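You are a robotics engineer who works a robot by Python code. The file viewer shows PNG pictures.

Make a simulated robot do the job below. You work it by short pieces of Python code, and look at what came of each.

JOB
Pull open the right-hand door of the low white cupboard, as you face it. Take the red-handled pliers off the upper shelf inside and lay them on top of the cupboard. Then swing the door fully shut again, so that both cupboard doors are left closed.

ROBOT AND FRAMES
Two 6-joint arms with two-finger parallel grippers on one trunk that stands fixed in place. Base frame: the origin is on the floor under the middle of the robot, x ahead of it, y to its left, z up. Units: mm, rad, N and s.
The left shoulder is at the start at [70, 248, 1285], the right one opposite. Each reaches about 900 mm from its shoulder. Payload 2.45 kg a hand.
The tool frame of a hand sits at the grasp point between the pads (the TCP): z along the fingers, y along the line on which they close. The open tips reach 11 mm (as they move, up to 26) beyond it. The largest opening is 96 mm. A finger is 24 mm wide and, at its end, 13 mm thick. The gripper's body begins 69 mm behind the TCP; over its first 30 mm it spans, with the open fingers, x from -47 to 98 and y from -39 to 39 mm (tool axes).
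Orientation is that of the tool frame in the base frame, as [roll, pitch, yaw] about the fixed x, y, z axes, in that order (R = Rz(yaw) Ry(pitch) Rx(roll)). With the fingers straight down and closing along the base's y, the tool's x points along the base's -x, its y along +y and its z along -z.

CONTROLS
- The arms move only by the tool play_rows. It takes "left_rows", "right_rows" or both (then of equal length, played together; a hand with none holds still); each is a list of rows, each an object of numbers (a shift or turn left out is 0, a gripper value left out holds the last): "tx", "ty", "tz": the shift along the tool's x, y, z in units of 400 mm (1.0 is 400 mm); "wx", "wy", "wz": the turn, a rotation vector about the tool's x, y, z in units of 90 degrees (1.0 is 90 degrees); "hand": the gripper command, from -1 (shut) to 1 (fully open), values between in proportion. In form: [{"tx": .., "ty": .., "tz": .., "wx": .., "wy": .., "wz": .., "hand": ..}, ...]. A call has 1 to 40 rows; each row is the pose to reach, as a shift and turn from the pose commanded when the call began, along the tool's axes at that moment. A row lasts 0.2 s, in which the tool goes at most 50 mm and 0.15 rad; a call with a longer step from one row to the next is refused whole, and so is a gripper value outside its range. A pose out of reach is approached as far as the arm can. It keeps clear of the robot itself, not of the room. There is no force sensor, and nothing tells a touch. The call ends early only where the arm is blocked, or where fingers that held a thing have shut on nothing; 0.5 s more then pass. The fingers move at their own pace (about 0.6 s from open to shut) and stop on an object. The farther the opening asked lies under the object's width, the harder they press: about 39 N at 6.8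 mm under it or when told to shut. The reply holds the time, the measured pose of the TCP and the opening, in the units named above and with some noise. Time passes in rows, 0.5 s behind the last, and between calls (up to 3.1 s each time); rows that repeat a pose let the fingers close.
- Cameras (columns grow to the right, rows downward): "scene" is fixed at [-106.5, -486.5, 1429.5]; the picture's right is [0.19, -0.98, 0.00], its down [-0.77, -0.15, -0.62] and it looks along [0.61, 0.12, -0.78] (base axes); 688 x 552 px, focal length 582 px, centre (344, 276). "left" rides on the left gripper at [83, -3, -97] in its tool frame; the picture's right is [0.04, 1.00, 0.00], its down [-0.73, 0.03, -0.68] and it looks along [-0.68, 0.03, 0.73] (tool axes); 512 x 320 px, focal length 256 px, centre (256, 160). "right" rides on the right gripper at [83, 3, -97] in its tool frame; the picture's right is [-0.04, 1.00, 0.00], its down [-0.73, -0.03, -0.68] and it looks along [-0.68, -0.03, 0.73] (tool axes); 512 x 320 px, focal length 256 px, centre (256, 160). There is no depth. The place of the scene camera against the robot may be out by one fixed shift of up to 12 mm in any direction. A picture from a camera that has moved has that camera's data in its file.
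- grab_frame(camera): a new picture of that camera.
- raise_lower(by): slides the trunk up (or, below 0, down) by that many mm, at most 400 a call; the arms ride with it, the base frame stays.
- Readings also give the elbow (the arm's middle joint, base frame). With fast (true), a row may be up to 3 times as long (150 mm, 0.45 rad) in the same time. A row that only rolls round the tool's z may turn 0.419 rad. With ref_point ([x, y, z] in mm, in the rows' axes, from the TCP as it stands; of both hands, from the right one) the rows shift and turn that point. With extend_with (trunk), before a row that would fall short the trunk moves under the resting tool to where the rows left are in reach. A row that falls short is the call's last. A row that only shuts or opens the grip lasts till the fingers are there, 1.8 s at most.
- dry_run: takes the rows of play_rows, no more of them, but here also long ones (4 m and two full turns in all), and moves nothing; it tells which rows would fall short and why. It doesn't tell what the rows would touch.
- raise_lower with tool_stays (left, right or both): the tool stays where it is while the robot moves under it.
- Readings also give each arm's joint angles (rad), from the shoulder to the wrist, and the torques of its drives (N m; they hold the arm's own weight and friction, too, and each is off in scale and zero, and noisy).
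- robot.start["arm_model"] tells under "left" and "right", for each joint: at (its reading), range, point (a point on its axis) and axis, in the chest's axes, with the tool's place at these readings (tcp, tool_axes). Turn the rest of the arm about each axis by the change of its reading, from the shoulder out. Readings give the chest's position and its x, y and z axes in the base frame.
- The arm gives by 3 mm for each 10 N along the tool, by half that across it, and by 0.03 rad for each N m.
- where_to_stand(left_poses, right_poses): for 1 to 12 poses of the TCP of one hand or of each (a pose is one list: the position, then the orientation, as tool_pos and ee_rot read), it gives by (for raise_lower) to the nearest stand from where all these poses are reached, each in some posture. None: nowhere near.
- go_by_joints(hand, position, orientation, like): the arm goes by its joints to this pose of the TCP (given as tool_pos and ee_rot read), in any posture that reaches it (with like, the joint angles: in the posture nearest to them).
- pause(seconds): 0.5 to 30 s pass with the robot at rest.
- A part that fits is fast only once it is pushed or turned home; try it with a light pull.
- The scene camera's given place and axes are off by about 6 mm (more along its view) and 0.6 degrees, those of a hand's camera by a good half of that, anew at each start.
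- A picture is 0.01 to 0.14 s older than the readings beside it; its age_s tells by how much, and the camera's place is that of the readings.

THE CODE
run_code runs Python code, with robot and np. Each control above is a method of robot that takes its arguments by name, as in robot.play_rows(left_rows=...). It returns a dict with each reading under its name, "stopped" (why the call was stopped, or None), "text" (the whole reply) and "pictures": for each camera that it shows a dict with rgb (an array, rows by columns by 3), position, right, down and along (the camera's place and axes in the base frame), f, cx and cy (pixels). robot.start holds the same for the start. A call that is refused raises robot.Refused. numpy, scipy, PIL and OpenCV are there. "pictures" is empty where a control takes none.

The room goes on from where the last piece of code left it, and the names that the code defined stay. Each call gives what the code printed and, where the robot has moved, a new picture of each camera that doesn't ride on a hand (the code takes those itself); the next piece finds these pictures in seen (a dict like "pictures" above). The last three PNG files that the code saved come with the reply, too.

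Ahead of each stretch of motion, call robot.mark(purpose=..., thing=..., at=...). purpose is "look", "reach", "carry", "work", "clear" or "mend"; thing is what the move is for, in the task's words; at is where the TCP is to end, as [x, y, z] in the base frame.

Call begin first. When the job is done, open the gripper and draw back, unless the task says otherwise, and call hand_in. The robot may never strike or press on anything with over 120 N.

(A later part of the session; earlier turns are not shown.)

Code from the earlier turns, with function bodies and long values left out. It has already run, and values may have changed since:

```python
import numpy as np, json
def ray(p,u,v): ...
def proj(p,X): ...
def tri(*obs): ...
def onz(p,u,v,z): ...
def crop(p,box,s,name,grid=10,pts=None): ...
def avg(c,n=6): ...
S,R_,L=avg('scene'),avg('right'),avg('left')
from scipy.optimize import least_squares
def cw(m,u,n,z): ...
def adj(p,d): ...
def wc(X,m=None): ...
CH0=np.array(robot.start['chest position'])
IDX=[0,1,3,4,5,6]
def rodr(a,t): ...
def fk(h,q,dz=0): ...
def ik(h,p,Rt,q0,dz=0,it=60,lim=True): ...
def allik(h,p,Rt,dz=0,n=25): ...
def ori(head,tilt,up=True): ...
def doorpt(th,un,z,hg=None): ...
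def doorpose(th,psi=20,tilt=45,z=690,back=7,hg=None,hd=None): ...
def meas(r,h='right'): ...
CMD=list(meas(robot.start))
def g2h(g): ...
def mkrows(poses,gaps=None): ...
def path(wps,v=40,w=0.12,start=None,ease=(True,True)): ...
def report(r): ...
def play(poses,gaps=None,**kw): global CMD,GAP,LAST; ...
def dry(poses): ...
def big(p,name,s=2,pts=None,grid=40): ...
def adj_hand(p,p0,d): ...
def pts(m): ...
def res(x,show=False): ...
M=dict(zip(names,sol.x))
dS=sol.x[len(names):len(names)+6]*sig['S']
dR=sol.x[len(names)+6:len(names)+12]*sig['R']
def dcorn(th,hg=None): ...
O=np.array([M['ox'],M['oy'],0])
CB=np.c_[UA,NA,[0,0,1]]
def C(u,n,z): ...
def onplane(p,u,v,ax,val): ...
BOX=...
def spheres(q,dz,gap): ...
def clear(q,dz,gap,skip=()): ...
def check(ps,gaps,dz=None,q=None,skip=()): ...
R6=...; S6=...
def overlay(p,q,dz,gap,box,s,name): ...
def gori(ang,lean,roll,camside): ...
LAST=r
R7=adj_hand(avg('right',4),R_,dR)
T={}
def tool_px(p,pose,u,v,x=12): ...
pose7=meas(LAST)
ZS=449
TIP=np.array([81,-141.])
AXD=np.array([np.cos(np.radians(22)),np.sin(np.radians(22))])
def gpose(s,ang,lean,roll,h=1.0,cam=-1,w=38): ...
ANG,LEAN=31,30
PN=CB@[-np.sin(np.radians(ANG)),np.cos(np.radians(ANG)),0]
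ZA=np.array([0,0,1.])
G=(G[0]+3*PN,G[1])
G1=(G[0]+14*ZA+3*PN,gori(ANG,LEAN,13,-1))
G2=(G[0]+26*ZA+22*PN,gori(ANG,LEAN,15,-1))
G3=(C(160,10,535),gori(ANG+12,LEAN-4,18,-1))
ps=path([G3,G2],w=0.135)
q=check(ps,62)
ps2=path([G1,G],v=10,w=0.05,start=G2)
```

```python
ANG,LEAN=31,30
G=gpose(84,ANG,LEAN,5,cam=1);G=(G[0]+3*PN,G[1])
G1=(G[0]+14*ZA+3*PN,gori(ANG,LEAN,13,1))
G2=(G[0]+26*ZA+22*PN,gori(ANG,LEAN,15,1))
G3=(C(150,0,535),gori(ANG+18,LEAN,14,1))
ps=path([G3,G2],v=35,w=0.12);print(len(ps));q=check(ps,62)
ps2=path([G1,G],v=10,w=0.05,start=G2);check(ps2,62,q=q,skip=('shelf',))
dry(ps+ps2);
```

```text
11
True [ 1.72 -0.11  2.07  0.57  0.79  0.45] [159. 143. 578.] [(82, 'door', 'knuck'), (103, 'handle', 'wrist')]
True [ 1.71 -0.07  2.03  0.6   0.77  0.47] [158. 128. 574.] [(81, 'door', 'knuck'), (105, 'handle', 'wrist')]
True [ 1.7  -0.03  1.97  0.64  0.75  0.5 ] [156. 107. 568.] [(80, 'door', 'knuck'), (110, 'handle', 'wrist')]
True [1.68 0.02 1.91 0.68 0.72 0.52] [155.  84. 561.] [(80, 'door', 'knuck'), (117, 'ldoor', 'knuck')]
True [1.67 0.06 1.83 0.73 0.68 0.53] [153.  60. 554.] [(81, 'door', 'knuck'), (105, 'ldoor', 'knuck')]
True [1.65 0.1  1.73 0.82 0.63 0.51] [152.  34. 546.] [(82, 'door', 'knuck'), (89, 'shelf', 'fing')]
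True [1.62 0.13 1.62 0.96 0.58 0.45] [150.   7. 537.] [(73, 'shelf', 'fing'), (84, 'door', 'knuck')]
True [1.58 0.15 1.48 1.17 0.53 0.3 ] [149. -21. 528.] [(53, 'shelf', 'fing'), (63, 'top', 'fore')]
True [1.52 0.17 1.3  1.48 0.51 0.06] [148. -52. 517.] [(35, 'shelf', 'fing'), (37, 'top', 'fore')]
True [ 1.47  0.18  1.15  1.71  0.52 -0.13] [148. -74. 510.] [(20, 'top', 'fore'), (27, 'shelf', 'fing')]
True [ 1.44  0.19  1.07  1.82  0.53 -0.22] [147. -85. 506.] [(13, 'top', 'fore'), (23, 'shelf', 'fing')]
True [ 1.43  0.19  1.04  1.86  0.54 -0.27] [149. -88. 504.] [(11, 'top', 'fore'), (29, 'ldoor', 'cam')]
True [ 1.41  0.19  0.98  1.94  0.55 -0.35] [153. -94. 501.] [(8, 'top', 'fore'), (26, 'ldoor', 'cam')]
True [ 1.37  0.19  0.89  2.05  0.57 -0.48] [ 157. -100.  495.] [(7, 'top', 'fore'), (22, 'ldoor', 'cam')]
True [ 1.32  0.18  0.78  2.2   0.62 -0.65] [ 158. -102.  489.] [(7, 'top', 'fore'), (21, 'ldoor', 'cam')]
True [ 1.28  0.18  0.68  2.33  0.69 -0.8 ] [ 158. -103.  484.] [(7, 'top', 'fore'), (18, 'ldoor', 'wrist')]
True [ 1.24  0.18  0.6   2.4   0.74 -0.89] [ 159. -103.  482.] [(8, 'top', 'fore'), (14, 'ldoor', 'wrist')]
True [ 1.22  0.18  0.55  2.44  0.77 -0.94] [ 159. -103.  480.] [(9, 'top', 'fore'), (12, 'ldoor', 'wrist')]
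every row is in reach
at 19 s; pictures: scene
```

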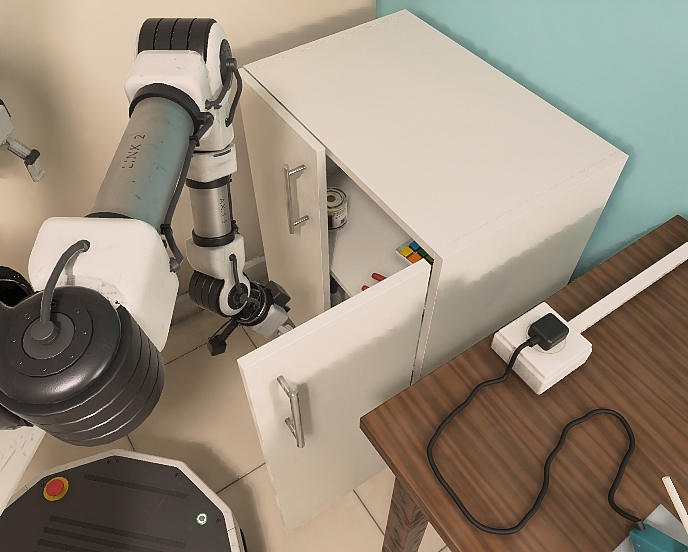

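```python
G2=(G[0]+26*ZA+24*PN,gori(ANG,LEAN,16,1))
ps=path([G3,G2],v=30,w=0.11)
robot.mark(purpose='reach',thing='red-handled pliers',at=G[0].tolist())
r=play(ps,[62]*len(ps))
print(clear(np.array(r['right_joint angles']),r['chest position'][2]-CH0[2],62))
R8=adj_hand(avg('right',4),R_,dR);S8=adj(avg('scene',4),dS)
big(R8,'a.png',2,[C(*T[k]) for k in ['tip top','h1 start','h2 start','h1 end','h2 end','paint r']])
crop(S8,(260,120,480,330),5,'b.png',20)
```

```text
t 22.0 stopped None | pos [ 587.7 -462.3  506.4] cup [146.1 -81.  506.4] | err [-1.5  1.1  0.3] [ 0.004 -0.    -0.002] gap 62.1
  q [1.466, 0.192, 0.0, 1.133, 1.716, 0.52, -0.101] tq [24.46, 1.25, 0.31, -2.86, -0.19, 0.44, -0.06] elbow [140. 128. 966.] chest [5.9, -0.2, 1035.2]
[(16, 'top', 'fore'), (27, 'shelf', 'fing')]
at 22 s; pictures: scene, a.png, b.png
```

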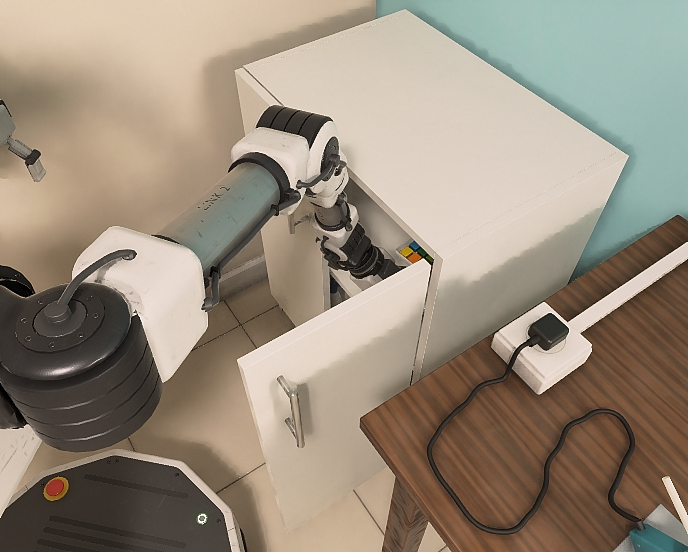

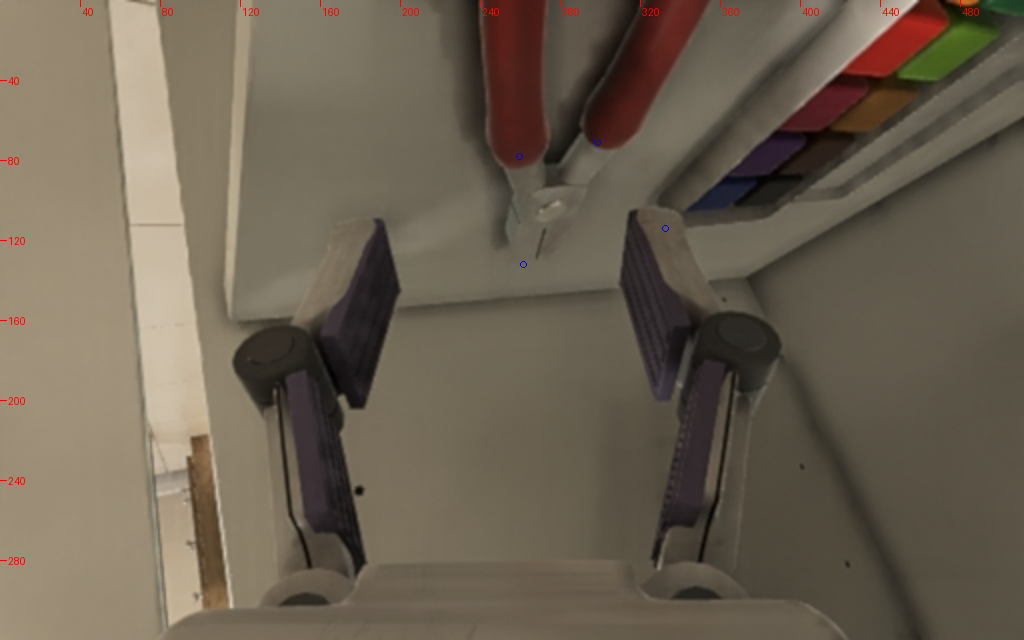

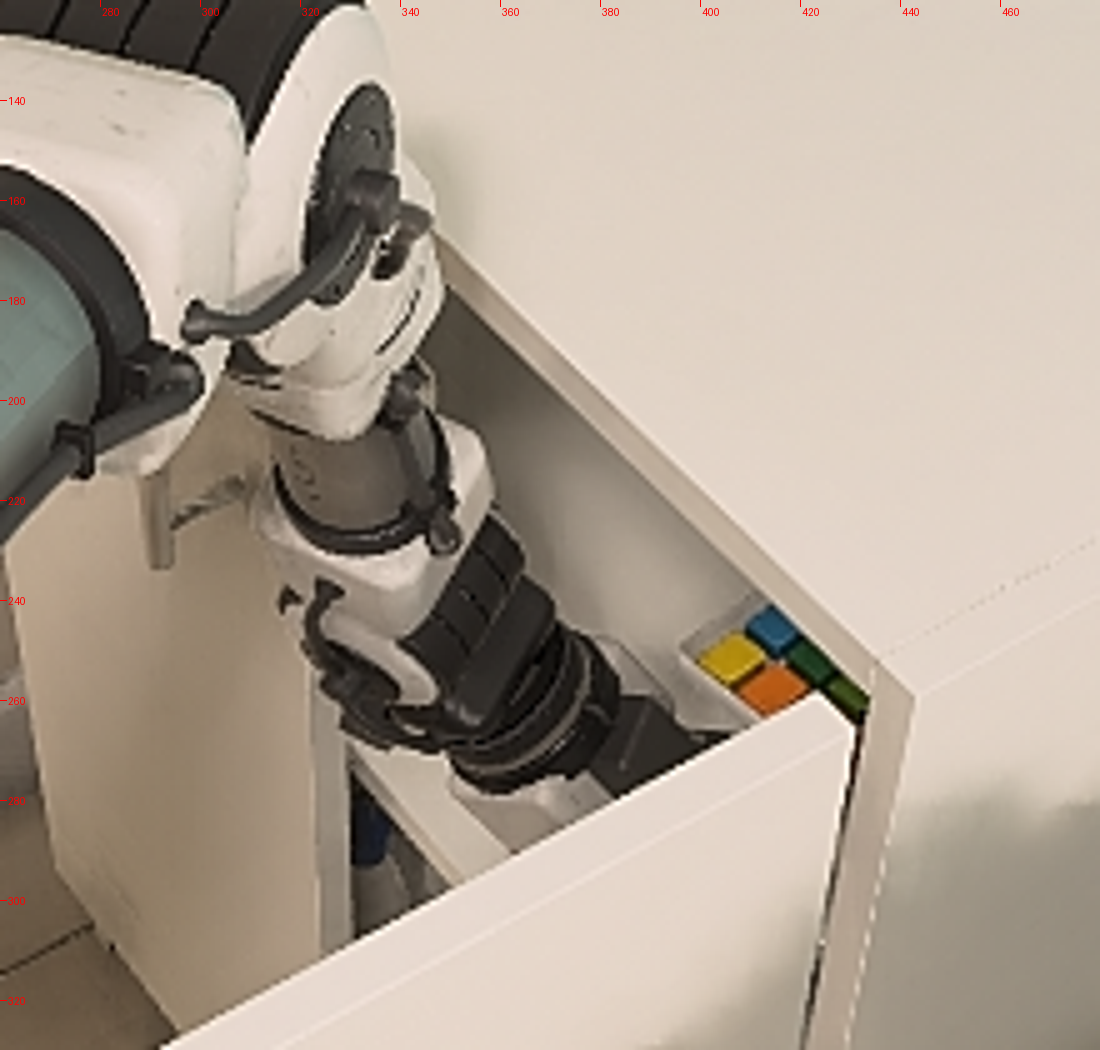

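```python
crop(R8,(210,0,390,150),6,'a.png',10)
for n,obs in [('tip',[(R6,218.3,25),(R7,215.8,141),(R8,267,134)]),('pivot',[(R6,237.2,19.3),(R8,275.5,104)]),('shelf corner',[(R7,155,104.5),(R8,116,160)]),('back corner',[(R6,212.2,91.7),(R7,209.5,172.5),(R8,372.5,138.5)]),('maroon',[(R6,268.5,45.5),(R7,273.5,151.7),(R8,412,53)]),('red',[(R6,280,43.7),(R7,286,150.8),(R8,448,22)])]:
    X,e=tri(*obs);print(n,wc(X).round(1),e)
for z in (448,450,452): print(z,[wc(onz(R8,*uv,z))[:2].round(1) for uv in [(116,158),(125.5,5)]])
z=456
print('near outer',[wc(onz(R8,*uv,z))[:2].round(1) for uv in [(244.5,68),(242,35),(240,2)]]);print('near inner',[wc(onz(R8,*uv,z))[:2].round(1) for uv in [(274,68),(271,35),(274,2)]])
print('far inner',[wc(onz(R8,*uv,z))[:2].round(1) for uv in [(292.5,57),(307,30),(322,2)]]);print('far outer',[wc(onz(R8,*uv,z))[:2].round(1) for uv in [(319,62),(337,32),(354,2)]])
print('tips', [wc(G[0]+G[1]@[x,y,24]).round(1) for x in (12,-12) for y in (-31,31)])
```

```text
tip [  80.9 -142.5  460.3] [array([0.6, 1.1]), array([-0.4,  0.5]), array([-2.5, -1.9])]
pivot [ 119.3 -130.4  457.8] [array([-0., -0.]), array([-0.,  0.])]
shelf corner [ 20.1 -31.4 447.8] [array([-0. ,  0.1]), array([-0., -0.])]
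back corner [  15.  -401.8  447.9] [array([0.3, 0.2]), array([-0.2, -0.4]), array([-0.1,  0.5])]
maroon [ 182.9 -205.3  459.7] [array([0.7, 0.3]), array([-0.2, -0.7]), array([-1.1,  2.2])]
red [ 207.8 -200.6  460.3] [array([0.5, 0.3]), array([ 0.2, -0.7]), array([-1.8,  2.9])]
448 [array([ 24.4, -31.3]), array([167.2, -30.6])]
450 [array([ 28.9, -30.9]), array([168.8, -30.2])]
452 [array([ 33.4, -30.5]), array([170.4, -29.9])]
near outer [array([149.7, -89.7]), array([170.3, -78.1]), array([185.4, -69.9])]
near inner [array([ 152.3, -108.4]), array([173.4, -92.9]), array([189.2, -84.5])]
far inner [array([ 162.3, -115.1]), array([ 180.4, -111. ]), array([ 195.3, -107.6])]
far outer [array([ 161.6, -137. ]), array([ 183.3, -130.5]), array([ 199.8, -124.9])]
tips [array([142.6, -79.8, 450.7]), array([ 174.4, -132.7,  456.1]), array([124.2, -89.6, 462.6]), array([ 156. , -142.5,  468. ])]
at 22 s; pictures: a.png
```

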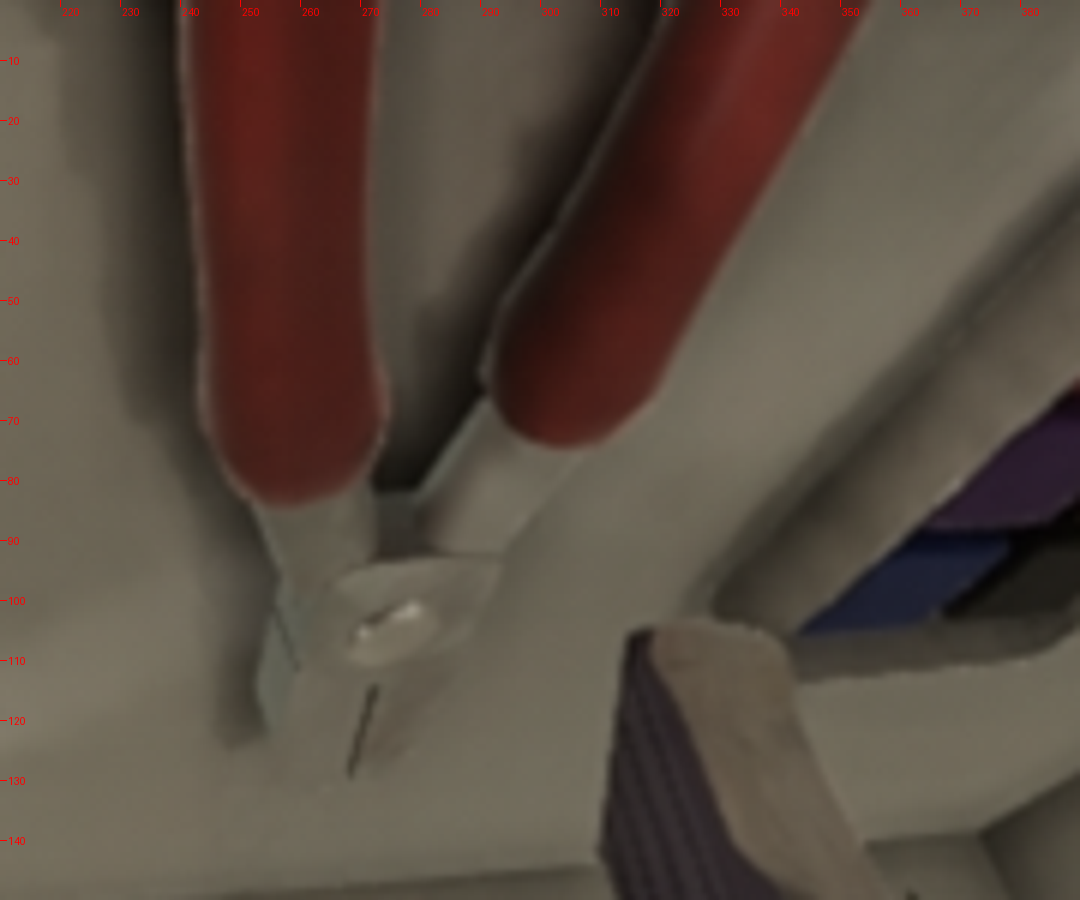

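```python
ZS=448;BOX['shelf'][2]=(430,448);TIP=np.array([81,-143.5])
q8=np.array(LAST['right_joint angles'])
print('model offset',fk('right',q8,-249)[0]-meas(LAST)[0])
def pn(a):return CB@[-np.sin(np.radians(a)),np.cos(np.radians(a)),0]
for roll in (2,3):
 for ang in (31,34,37):
  for lean in (28,30,32):
    a=gpose(90,ang,lean,roll,h=0.3,cam=1,w=46);a=(a[0]+4*pn(ang),a[1]);q,ok=ik('right',*a,[1.3,.1,0,.7,2.3,.8,-0.9],-250)
    print(roll,ang,lean,ok,wc(a[0]).round(),q[IDX].round(2),clear(q,-250,68,('shelf','paint')),[wc(a[0]+a[1]@[12,y,25]).round(1)[2] for y in (-23,23)])
```

```text
model offset [-1.408  0.454  3.81 ]
2 31 28 True [ 164. -104.  477.] [ 1.14  0.18  0.35  2.59  0.89 -1.12] [(9, 'ldoor', 'wrist'), (11, 'top', 'fore')] [np.float64(448.6), np.float64(450.3)]
2 31 30 True [ 164. -104.  477.] [ 1.08  0.17  0.21  2.59  0.97 -1.13] [(2, 'ldoor', 'wrist'), (23, 'top', 'fore')] [np.float64(448.6), np.float64(450.3)]
2 31 32 False [ 165. -104.  477.] [ 1.08  0.16  0.22  2.55  0.98 -1.09] [(-3, 'ldoor', 'wrist'), (28, 'top', 'fore')] [np.float64(448.6), np.float64(450.3)]
2 34 28 True [ 163. -105.  477.] [ 1.19  0.18  0.46  2.54  0.81 -1.11] [(8, 'top', 'fore'), (11, 'ldoor', 'wrist')] [np.float64(448.6), np.float64(450.3)]
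2 34 30 True [ 164. -104.  477.] [ 1.17  0.17  0.41  2.51  0.85 -1.08] [(5, 'ldoor', 'wrist'), (15, 'top', 'fore')] [np.float64(448.6), np.float64(450.3)]
2 34 32 True [ 165. -103.  477.] [ 1.13  0.16  0.35  2.49  0.89 -1.07] [(0, 'ldoor', 'wrist'), (23, 'top', 'fore')] [np.float64(448.6), np.float64(450.3)]
2 37 28 True [ 163. -105.  477.] [ 1.22  0.19  0.54  2.49  0.75 -1.1 ] [(6, 'top', 'fore'), (14, 'ldoor', 'wrist')] [np.float64(448.6), np.float64(450.3)]
2 37 30 True [ 164. -104.  477.] [ 1.2   0.17  0.51  2.46  0.78 -1.07] [(8, 'ldoor', 'wrist'), (12, 'top', 'fore')] [np.float64(448.6), np.float64(450.3)]
2 37 32 True [ 165. -103.  477.] [ 1.18  0.16  0.47  2.43  0.82 -1.05] [(3, 'ldoor', 'wrist'), (19, 'top', 'fore')] [np.float64(448.6), np.float64(450.3)]
3 31 28 True [ 163. -104.  478.] [ 1.18  0.18  0.43  2.55  0.83 -1.07] [(8, 'top', 'fore'), (10, 'ldoor', 'wrist')] [np.float64(448.8), np.float64(451.2)]
3 31 30 True [ 164. -104.  478.] [ 1.15  0.17  0.38  2.53  0.88 -1.05] [(3, 'ldoor', 'wrist'), (16, 'top', 'fore')] [np.float64(448.8), np.float64(451.2)]
3 31 32 True [ 165. -103.  478.] [ 1.1   0.16  0.27  2.52  0.94 -1.06] [(-2, 'ldoor', 'wrist'), (26, 'top', 'fore')] [np.float64(448.8), np.float64(451.2)]
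3 34 28 True [ 163. -104.  478.] [ 1.22  0.18  0.52  2.51  0.77 -1.06] [(6, 'top', 'fore'), (13, 'ldoor', 'wrist')] [np.float64(448.8), np.float64(451.2)]
3 34 30 True [ 164. -104.  478.] [ 1.2   0.17  0.48  2.47  0.8  -1.03] [(7, 'ldoor', 'wrist'), (13, 'top', 'fore')] [np.float64(448.8), np.float64(451.2)]
3 34 32 True [ 165. -103.  478.] [ 1.17  0.16  0.43  2.45  0.84 -1.02] [(1, 'ldoor', 'wrist'), (20, 'top', 'fore')] [np.float64(448.8), np.float64(451.2)]
3 37 28 True [ 163. -104.  478.] [ 1.24  0.19  0.59  2.46  0.71 -1.06] [(6, 'top', 'fore'), (16, 'ldoor', 'wrist')] [np.float64(448.8), np.float64(451.2)]
3 37 30 True [ 164. -104.  478.] [ 1.23  0.18  0.56  2.42  0.74 -1.02] [(11, 'ldoor', 'wrist'), (11, 'top', 'fore')] [np.float64(448.8), np.float64(451.2)]
3 37 32 True [ 164. -103.  478.] [ 1.21  0.16  0.53  2.39  0.78 -1.  ] [(5, 'ldoor', 'wrist'), (18, 'top', 'fore')] [np.float64(448.8), np.float64(451.2)]
at 22 s; pictures: none, as the robot has not moved
```

```python
ANG,LEAN=34,28.5;PN=pn(ANG)
G=gpose(90,ANG,LEAN,2.5,h=0.3,cam=1,w=46);G=(G[0]+3*PN,G[1])
G1=(G[0]+16*ZA+3*PN,gori(ANG,LEAN,11,1))
PL=np.array([(1-t)*np.array(a)+t*np.array(b) for a,b in [((150,-99,455),(228,-58,455)),((160,-126,455),(243,-96,455))] for t in np.linspace(0,1,30)])
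def fingpl(pose,gap):
    tip=np.interp(gap,[12,42,70,96],[26,26,21,11])
    F=np.array([wc(pose[0]+pose[1]@[x,s*(gap/2+y),z]) for s in(-1,1) for x in np.linspace(-12,12,7) for y in(0,6,13) for z in(tip,tip-7,tip-14)])
    d=np.linalg.norm(F[:,None]-PL[None],axis=2).min(1)-8;return d[:len(F)//2].min().round(1),d[len(F)//2:].min().round(1),F[:,2].min().round(1)
ps=path([G1,G],v=10,w=0.05);check(ps,68,skip=('shelf',))
fp=np.array([fingpl(a,68) for a in ps]);print(fp)
d=dry(ps)
if 'every row' in d['text'] and fp[:,:2].min()>3:
    robot.mark(purpose='reach',thing='red-handled pliers',at=G[0].tolist())
    r=play(ps,[68]*len(ps))
    print(clear(np.array(r['right_joint angles']),r['chest position'][2]-CH0[2],68,('shelf',)),fingpl(meas(r),68))
    R9=adj_hand(avg('right',4),R_,dR);S9=adj(avg('scene',4),dS)
    big(R9,'a.png',2);crop(S9,(260,120,480,330),5,'b.png',20)
```

```text
True [ 1.44  0.19  1.07  1.8   0.52 -0.21] [149. -86. 505.] [(13, 'top', 'fore'), (31, 'ldoor', 'cam')]
True [ 1.42  0.19  1.01  1.89  0.52 -0.32] [153. -91. 502.] [(9, 'top', 'fore'), (27, 'ldoor', 'cam')]
True [ 1.39  0.19  0.94  2.01  0.53 -0.47] [159. -98. 498.] [(5, 'top', 'fore'), (23, 'ldoor', 'cam')]
True [ 1.36  0.19  0.84  2.16  0.56 -0.65] [ 162. -103.  493.] [(2, 'top', 'fore'), (21, 'ldoor', 'cam')]
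True [ 1.31  0.19  0.75  2.29  0.62 -0.81] [ 163. -104.  488.] [(3, 'top', 'fore'), (20, 'ldoor', 'cam')]
True [ 1.26  0.18  0.62  2.42  0.7  -0.95] [ 164. -105.  483.] [(4, 'top', 'fore'), (15, 'ldoor', 'wrist')]
True [ 1.21  0.18  0.52  2.49  0.77 -1.04] [ 164. -105.  479.] [(7, 'top', 'fore'), (11, 'ldoor', 'wrist')]
True [ 1.18  0.18  0.45  2.53  0.81 -1.09] [ 164. -105.  477.] [(10, 'ldoor', 'wrist'), (10, 'top', 'fore')]
[[ 34.2  27.6 468.7]
 [ 27.4  24.4 466.9]
 [ 18.9  21.5 464. ]
 [ 13.   17.6 460.1]
 [ 11.8  13.  456.9]
 [ 11.8   9.5 454. ]
 [ 12.    8.  452. ]
 [ 12.3   7.6 450.9]]
every row is in reach
t 24.8 stopped None | pos [ 616.4 -464.1  477.8] cup [ 165.  -102.6  477.8] | err [-1.   2.5  0.4] [ 0.004 -0.002  0.001] gap 67.8
  q [1.236, 0.183, 0.0, 0.553, 2.485, 0.763, -1.042] tq [24.6, 2.61, 0.34, -4.7, -0.41, 0.16, 0.0] elbow [125. 151. 885.] chest [5.9, -0.2, 1035.2]
[(4, 'top', 'fore'), (11, 'ldoor', 'wrist')] (np.float64(13.8), np.float64(5.6), np.float64(451.2))
at 25 s; pictures: scene, a.png, b.png
```

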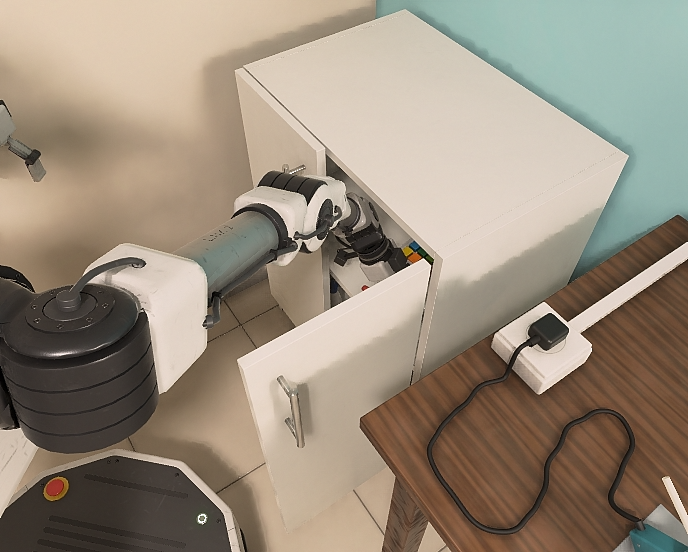

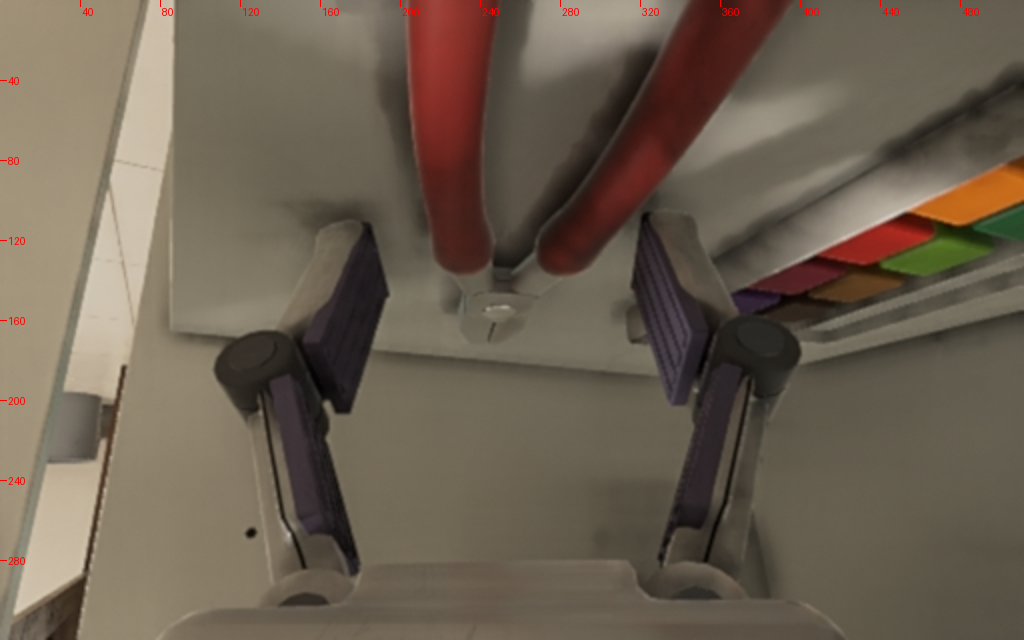

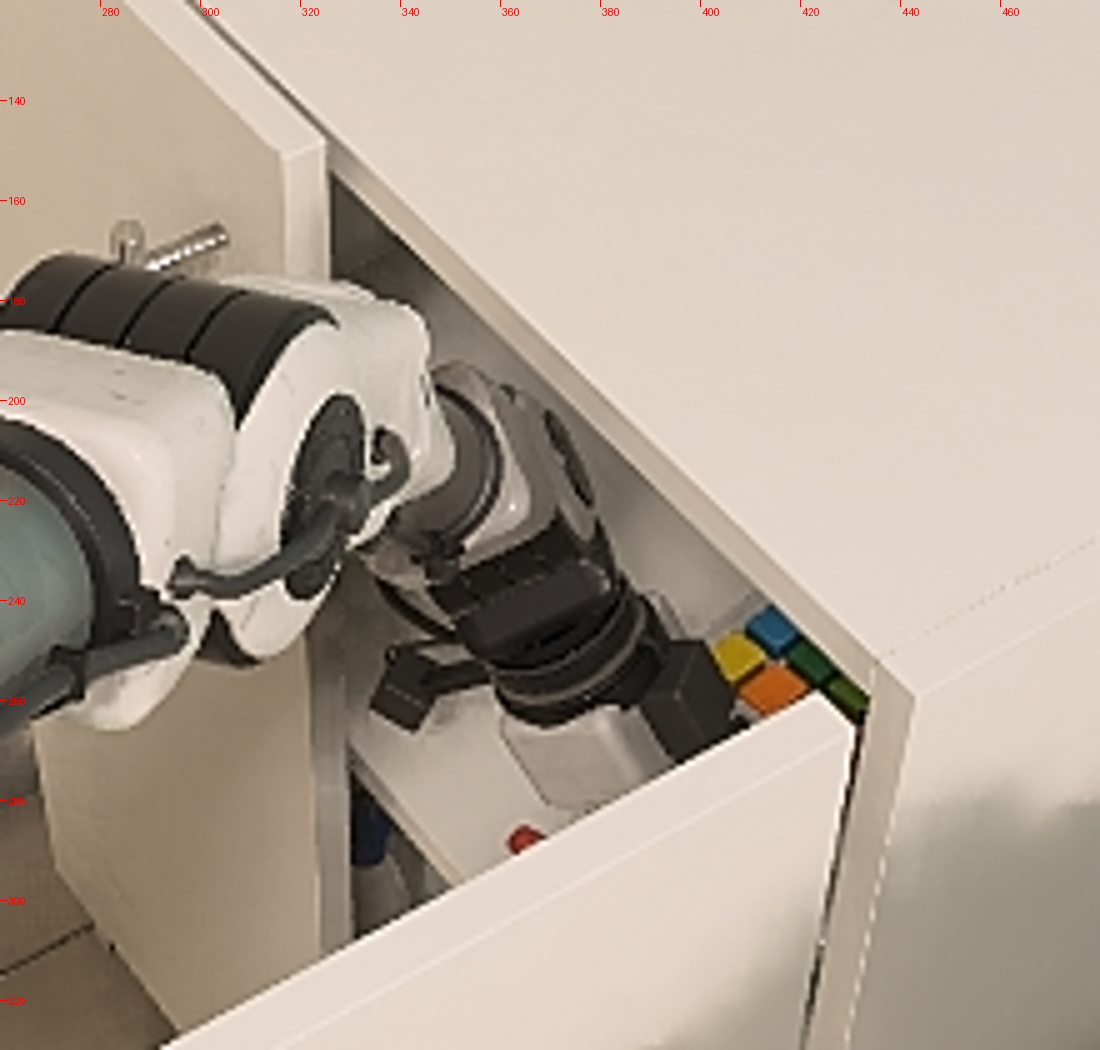

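```python
def redruns(p,v):
    a=p['rgb'][v].astype(float);m=(a[:,0]>1.45*a[:,1]);m[400:]=False
    e=np.flatnonzero(np.diff(np.r_[0,m,0]));return [(e[i],e[i+1]) for i in range(0,len(e),2) if e[i+1]-e[i]>12]
for k,(a0,b0) in enumerate([((155,-96,455),(180,-81,455)),((165,-125,455),(190,-118,455))]):
    obs=[]
    for p,vs in [(R8,range(15,55,4)),(R9,range(80,116,4))]:
        for v in vs:
            rr=redruns(p,v)
            if len(rr)>=2:obs+=[ray(p,u,v+.5) for u in rr[k]]
    def f(x):
        A=C(a0[0],x[0],x[2]);B=C(b0[0],x[1],x[2]);t=(B-A)/np.linalg.norm(B-A)
        return [abs((o-A)@np.cross(d,t))/np.linalg.norm(np.cross(d,t))-x[3] for o,d in obs]
    s=least_squares(f,[a0[1],b0[1],455,7]);print(s.x,np.std(s.fun))
print(wc(tri((R8,275.5,104),(R9,248.5,156),(R6,237.2,19.3))[0]),wc(tri((R8,116,160),(R9,85,164.5),(R7,155,104.5))[0]))
m=meas(LAST);print([wc(m[0]+m[1]@[12,y,z]).round(1) for y,z in((-34,21),(34,21),(-22,25.5),(22,25.5))])
```

```text
[-95.087 -80.701 457.197   6.441] 0.19010161661692657
[-130.325 -123.178  451.344    6.883] 0.3743483007137009
[ 120.035 -127.952  460.333] [ 20.388 -30.9   448.222]
[array([147.1, -75. , 452.1]), array([ 185.2, -131.3,  455.2]), array([152.2, -86.3, 448.7]), array([ 176.8, -122.7,  450.7])]
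at 25 s; pictures: none, as the robot has not moved
```

```python
G=(G[0]-1.2*ZA,G[1])
robot.mark(purpose='reach',thing='red-handled pliers',at=G[0].tolist())
r=play([G,G],[56,0]);GM=meas(r)
R10=adj_hand(avg('right',3),R_,dR);big(R10,'a.png',2)
```

```text
t 25.9 stopped None | pos [ 617.6 -467.   479. ] cup [ 163.8 -105.5  479. ] | err [ 0.2 -0.4  2.8] [ 0.003 -0.006 -0.   ] gap 51.3
  q [1.234, 0.183, 0.0, 0.552, 2.485, 0.761, -1.04] tq [21.05, 2.05, 0.23, -2.64, 0.01, 0.36, -0.02] elbow [125. 151. 885.] chest [5.7, 0.1, 1035.2]
at 26 s; pictures: scene, a.png
```

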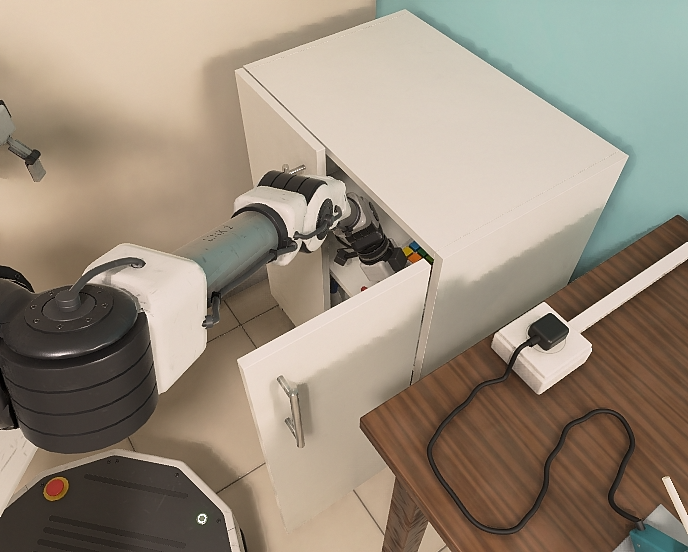

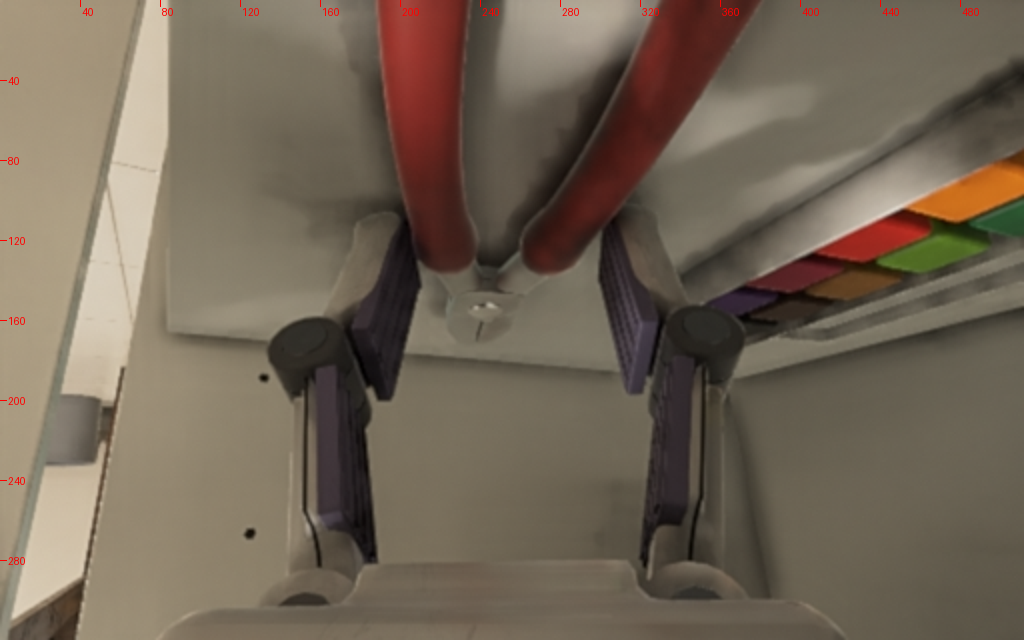

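```python
G1=(G[0]+15*ZA+6*PN,gori(ANG,LEAN,9,1))
G2=(G[0]+28*ZA+32*PN,gori(ANG,LEAN,12,1))
ps=path([G1,G2],v=12,w=0.05);check(ps,51,skip=('shelf',))
robot.mark(purpose='carry',thing='red-handled pliers',at=C(200,-130,828).tolist())
r=play(ps)
R11=adj_hand(avg('right',3),R_,dR);big(R11,'a.png',2)
```

```text
True [ 1.22  0.18  0.52  2.49  0.76 -1.04] [ 164. -105.  479.] [(7, 'top', 'fore'), (12, 'ldoor', 'wrist')]
True [ 1.27  0.18  0.65  2.39  0.69 -0.93] [ 163. -104.  483.] [(4, 'top', 'fore'), (17, 'ldoor', 'wrist')]
True [ 1.33  0.19  0.78  2.26  0.61 -0.77] [ 161. -101.  489.] [(3, 'top', 'fore'), (21, 'ldoor', 'cam')]
True [ 1.39  0.19  0.91  2.1   0.54 -0.6 ] [157. -95. 496.] [(2, 'top', 'fore'), (25, 'ldoor', 'cam')]
True [ 1.42  0.2   1.01  1.98  0.51 -0.46] [152. -87. 501.] [(6, 'top', 'fore'), (31, 'ldoor', 'cam')]
True [ 1.44  0.2   1.07  1.9   0.5  -0.37] [148. -81. 503.] [(9, 'top', 'fore'), (35, 'ldoor', 'cam')]
True [ 1.45  0.2   1.1   1.86  0.49 -0.33] [146. -79. 504.] [(11, 'top', 'fore'), (37, 'ldoor', 'cam')]
t 27.8 stopped None | pos [ 585.1 -459.8  507. ] cup [146.  -77.4 507. ] | err [-0.8  0.7  2.8] [-0.003  0.002 -0.002] gap 51.3
  q [1.477, 0.201, 0.0, 1.136, 1.81, 0.494, -0.276] tq [24.54, 0.41, 0.22, -3.74, -0.19, 0.64, -0.06] elbow [134. 126. 970.] chest [6.1, -0.4, 1035.1]
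at 28 s; pictures: scene, a.png
```

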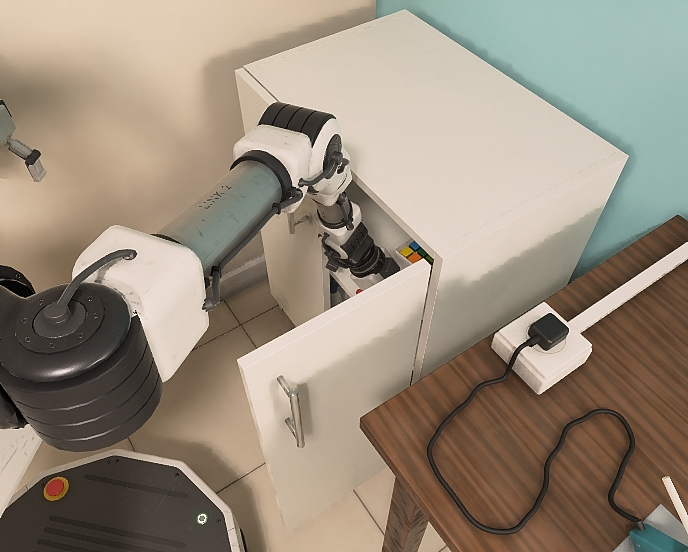

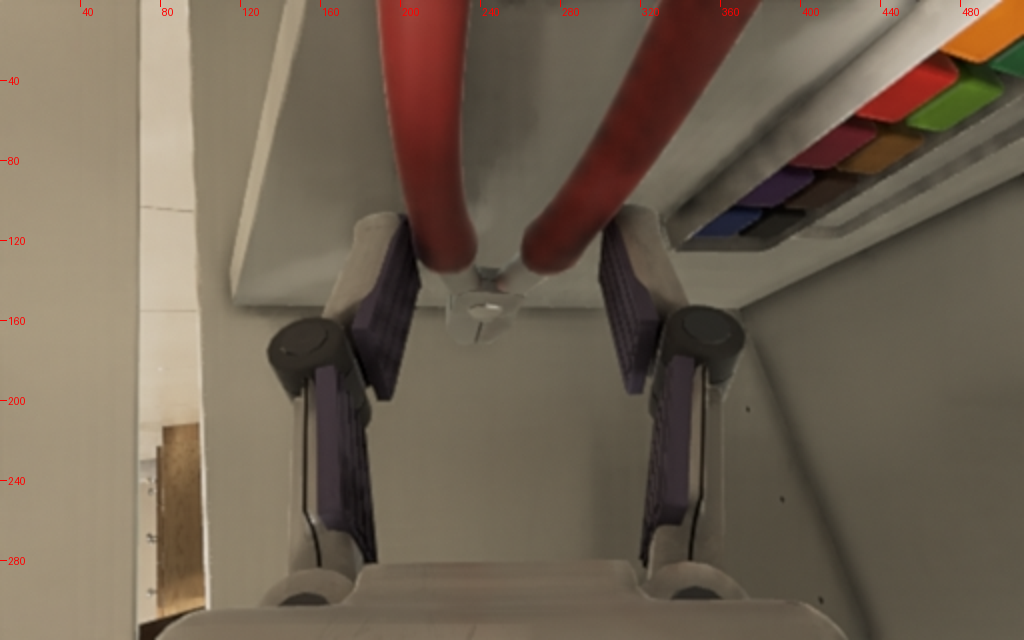

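```python
PLT=np.array([GM[1].T@(C(*x)+4*PN-GM[0]) for x in [(81,-143,454),(120,-129,454),(234,-57,455),(249,-94,455),(190,-75,455),(200,-114,455)]])
def plclear(pose):
    X=(pose[0]+PLT@pose[1].T-O)@CB;out=[]
    for k,b in BOX.items():
        b=np.array(b);out.append((int((np.linalg.norm(np.maximum(0,np.maximum(b[:,0]-X,X-b[:,1])),axis=1)-7).min()),k))
    return min(out)
OUT=(C(155,135,565),gori(70,LEAN,3,1))
psA=path([(C(142,0,530),gori(46,LEAN,10,1)),OUT],v=32,w=0.1);q=check(psA,51);print([plclear(a) for a in psA]);dry(psA)
ZT=M['zt'];zpl=GM[0][2]-448+ZT
UP=(OUT[0]+250*ZA,OUT[1]);Rp=gori(75,LEAN,2.5,1)
psB=path([(C(157,118,862),gori(71,LEAN,2.5,1)),(C(165,20,878),Rp),(C(178,-115,872),Rp),(C(180,-150,zpl+16),Rp)],v=32,start=UP);check(psB,51,dz=0,q=q);print([plclear(a) for a in psB],zpl)
```

```text
True [ 1.49  0.2   1.18  1.74  0.48 -0.23] [145. -67. 508.] [(18, 'top', 'fore'), (28, 'shelf', 'fing')]
True [ 1.54  0.18  1.32  1.52  0.47 -0.04] [143. -43. 516.] [(35, 'top', 'fore'), (37, 'shelf', 'fing')]
True [1.59 0.16 1.48 1.29 0.49 0.16] [142. -14. 526.] [(56, 'shelf', 'fing'), (58, 'top', 'fore')]
True [1.62 0.13 1.61 1.11 0.52 0.3 ] [142.  16. 535.] [(69, 'shelf', 'fing'), (82, 'door', 'knuck')]
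True [1.65 0.09 1.72 0.98 0.56 0.39] [144.  46. 543.] [(81, 'door', 'knuck'), (89, 'shelf', 'fing')]
True [1.67 0.04 1.82 0.89 0.6  0.45] [146.  76. 551.] [(82, 'door', 'knuck'), (113, 'shelf', 'fing')]
True [ 1.69 -0.03  1.9   0.83  0.63  0.5 ] [150. 105. 558.] [(84, 'door', 'knuck'), (126, 'handle', 'wrist')]
True [ 1.7  -0.08  1.96  0.79  0.64  0.53] [153. 125. 563.] [(86, 'door', 'knuck'), (122, 'handle', 'wrist')]
True [ 1.7  -0.11  1.98  0.77  0.65  0.54] [155. 135. 565.] [(87, 'door', 'knuck'), (121, 'handle', 'wrist')]
[(26, 'shelf'), (34, 'shelf'), (41, 'rside'), (45, 'rside'), (52, 'rside'), (60, 'door'), (69, 'door'), (77, 'door'), (81, 'door')]
every row is in reach
True [ 1.74 -0.11  2.01  0.78  0.64  0.53] [155. 133. 827.] [(97, 'door', 'fing'), (123, 'top', 'fing')]
True [ 1.8  -0.09  2.05  0.79  0.62  0.5 ] [156. 127. 849.] [(103, 'door', 'fing'), (122, 'top', 'fing')]
True [ 1.86 -0.04  2.04  0.81  0.6   0.38] [158. 105. 867.] [(110, 'top', 'fing'), (112, 'door', 'fing')]
True [1.88 0.04 1.99 0.83 0.58 0.25] [161.  76. 874.] [(90, 'top', 'fing'), (117, 'door', 'fing')]
True [1.88 0.1  1.93 0.86 0.55 0.11] [163.  47. 877.] [(73, 'top', 'fing'), (120, 'ldoor', 'fing')]
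True [ 1.88  0.16  1.85  0.91  0.52 -0.02] [165.  17. 878.] [(60, 'top', 'fing'), (114, 'ldoor', 'fing')]
True [ 1.87  0.2   1.76  0.99  0.48 -0.16] [168. -13. 878.] [(54, 'top', 'fing'), (111, 'ldoor', 'fing')]
True [ 1.86  0.24  1.66  1.1   0.44 -0.33] [171. -42. 877.] [(52, 'top', 'fing'), (114, 'ldoor', 'fing')]
True [ 1.83  0.26  1.55  1.25  0.4  -0.52] [174. -72. 876.] [(50, 'top', 'fing'), (122, 'ldoor', 'fing')]
True [ 1.8   0.28  1.43  1.45  0.37 -0.75] [ 177. -101.  873.] [(48, 'top', 'fing'), (132, 'rside', 'fing')]
True [ 1.74  0.3   1.29  1.66  0.35 -0.99] [ 179. -129.  866.] [(40, 'top', 'fing'), (126, 'ldoor', 'cam')]
True [ 1.68  0.3   1.19  1.8   0.34 -1.13] [ 180. -143.  852.] [(27, 'top', 'fing'), (115, 'ldoor', 'cam')]
True [ 1.65  0.3   1.14  1.87  0.34 -1.2 ] [ 180. -150.  845.] [(19, 'top', 'fing'), (110, 'ldoor', 'cam')]
[(68, 'top'), (66, 'top'), (57, 'top'), (46, 'top'), (47, 'top'), (48, 'top'), (47, 'top'), (47, 'top'), (45, 'top'), (43, 'top'), (35, 'top'), (22, 'top'), (14, 'top')] 828.653527175086
at 28 s; pictures: scene
```

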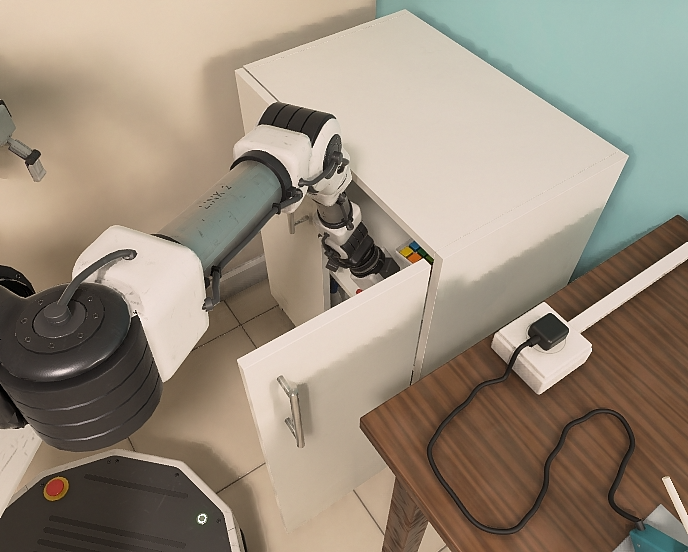

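```python
robot.mark(purpose='carry',thing='red-handled pliers',at=C(180,-150,zpl).tolist())
r=play(psA)
if not r['stopped'] and r['right_finger_gap']>45:
    r=robot.raise_lower(by=250);CMD[0]=CMD[0]+[0,0,250];LAST=r;report(r)
    if not r['stopped'] and r['right_finger_gap']>45:
        R12=avg('right',1);print(redruns(R12,60),redruns(R11,60))
        if np.abs(np.array(redruns(R12,60)[:2])-np.array(redruns(R11,60)[:2])).max()<8:
            r=play(psB)
R12=adj_hand(avg('right',3),R_,dR);big(R12,'a.png',2)
```

```text
t 30.7 stopped None | pos [ 439.5 -303.   567.2] cup [154.3 136.4 567.2] | err [-1.5  0.5  2.2] [ 0.001 -0.001 -0.001] gap 51.3
  q [1.712, -0.11, 0.0, 2.002, 0.756, 0.665, 0.571] tq [21.26, -0.07, 0.24, 1.29, 0.18, 0.59, -0.05] elbow [ 226.  204. 1056.] chest [5.7, 0.3, 1035.2]
t 34.2 stopped None | pos [ 439.2 -303.7  815.9] cup [153.6 136.1 815.9] | err [-1.8 -0.2  0.9] [-0.    -0.003  0.002] gap 51.3
  q [1.716, -0.11, 0.0, 2.009, 0.75, 0.668, 0.576] tq [21.15, 0.17, 0.35, 1.74, 0.27, 0.6, -0.05] elbow [ 227.  201. 1304.] chest [5.5, -0.2, 1283.0]
[(np.int64(194), np.int64(230)), (np.int64(297), np.int64(341))] [(np.int64(195), np.int64(230)), (np.int64(302), np.int64(341))]
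t 38.0 stopped None | pos [ 658.3 -486.   846.9] cup [ 179.1 -147.8  846.9] | err [-2.2  0.9  2.2] [ 0.002  0.001 -0.003] gap 51.3
  q [1.681, 0.304, 0.0, 1.189, 1.784, 0.335, -1.115] tq [26.39, -1.04, 0.35, -4.97, -0.18, 0.3, -0.06] elbow [ 105.  101. 1292.] chest [6.2, -0.6, 1282.5]
at 38 s; pictures: scene, a.png
```

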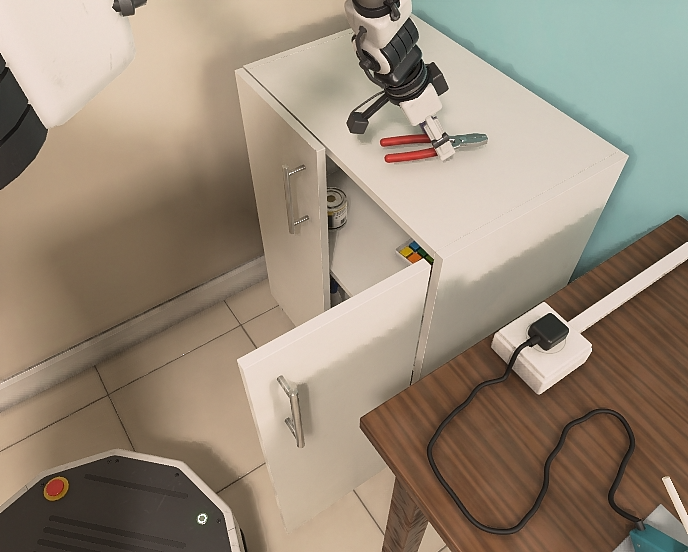

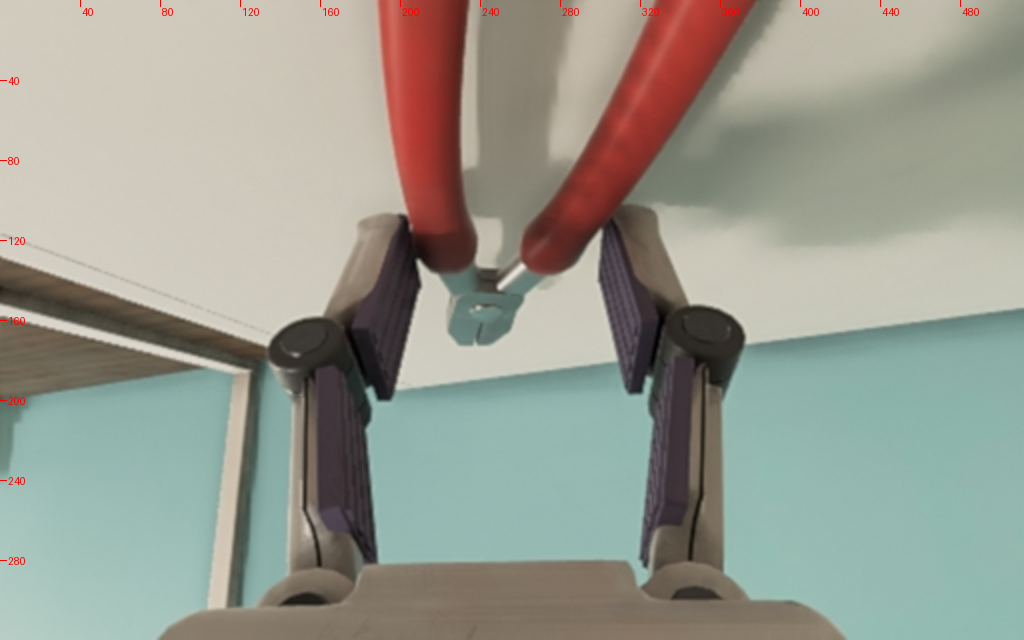

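```python
PLC=(C(180,-150,827.5),Rp)
robot.mark(purpose='carry',thing='red-handled pliers',at=PLC[0].tolist())
r=play(path([PLC],v=9))
R13=adj_hand(avg('right',3),R_,dR);big(R13,'a.png',2);crop(avg('scene',3),(340,60,520,200),6,'b.png',20)
```

```text
t 39.1 stopped None | pos [ 658.7 -487.1  830.9] cup [ 178.6 -148.8  830.9] | err [-1.8 -0.2  3.4] [ 0.003  0.001 -0.003] gap 51.3
  q [1.635, 0.298, 0.0, 1.143, 1.806, 0.326, -1.126] tq [24.48, -0.64, 0.32, -4.33, -0.15, 0.19, -0.14] elbow [ 110.  103. 1277.] chest [6.1, -0.6, 1282.5]
at 39 s; pictures: scene, a.png, b.png
```

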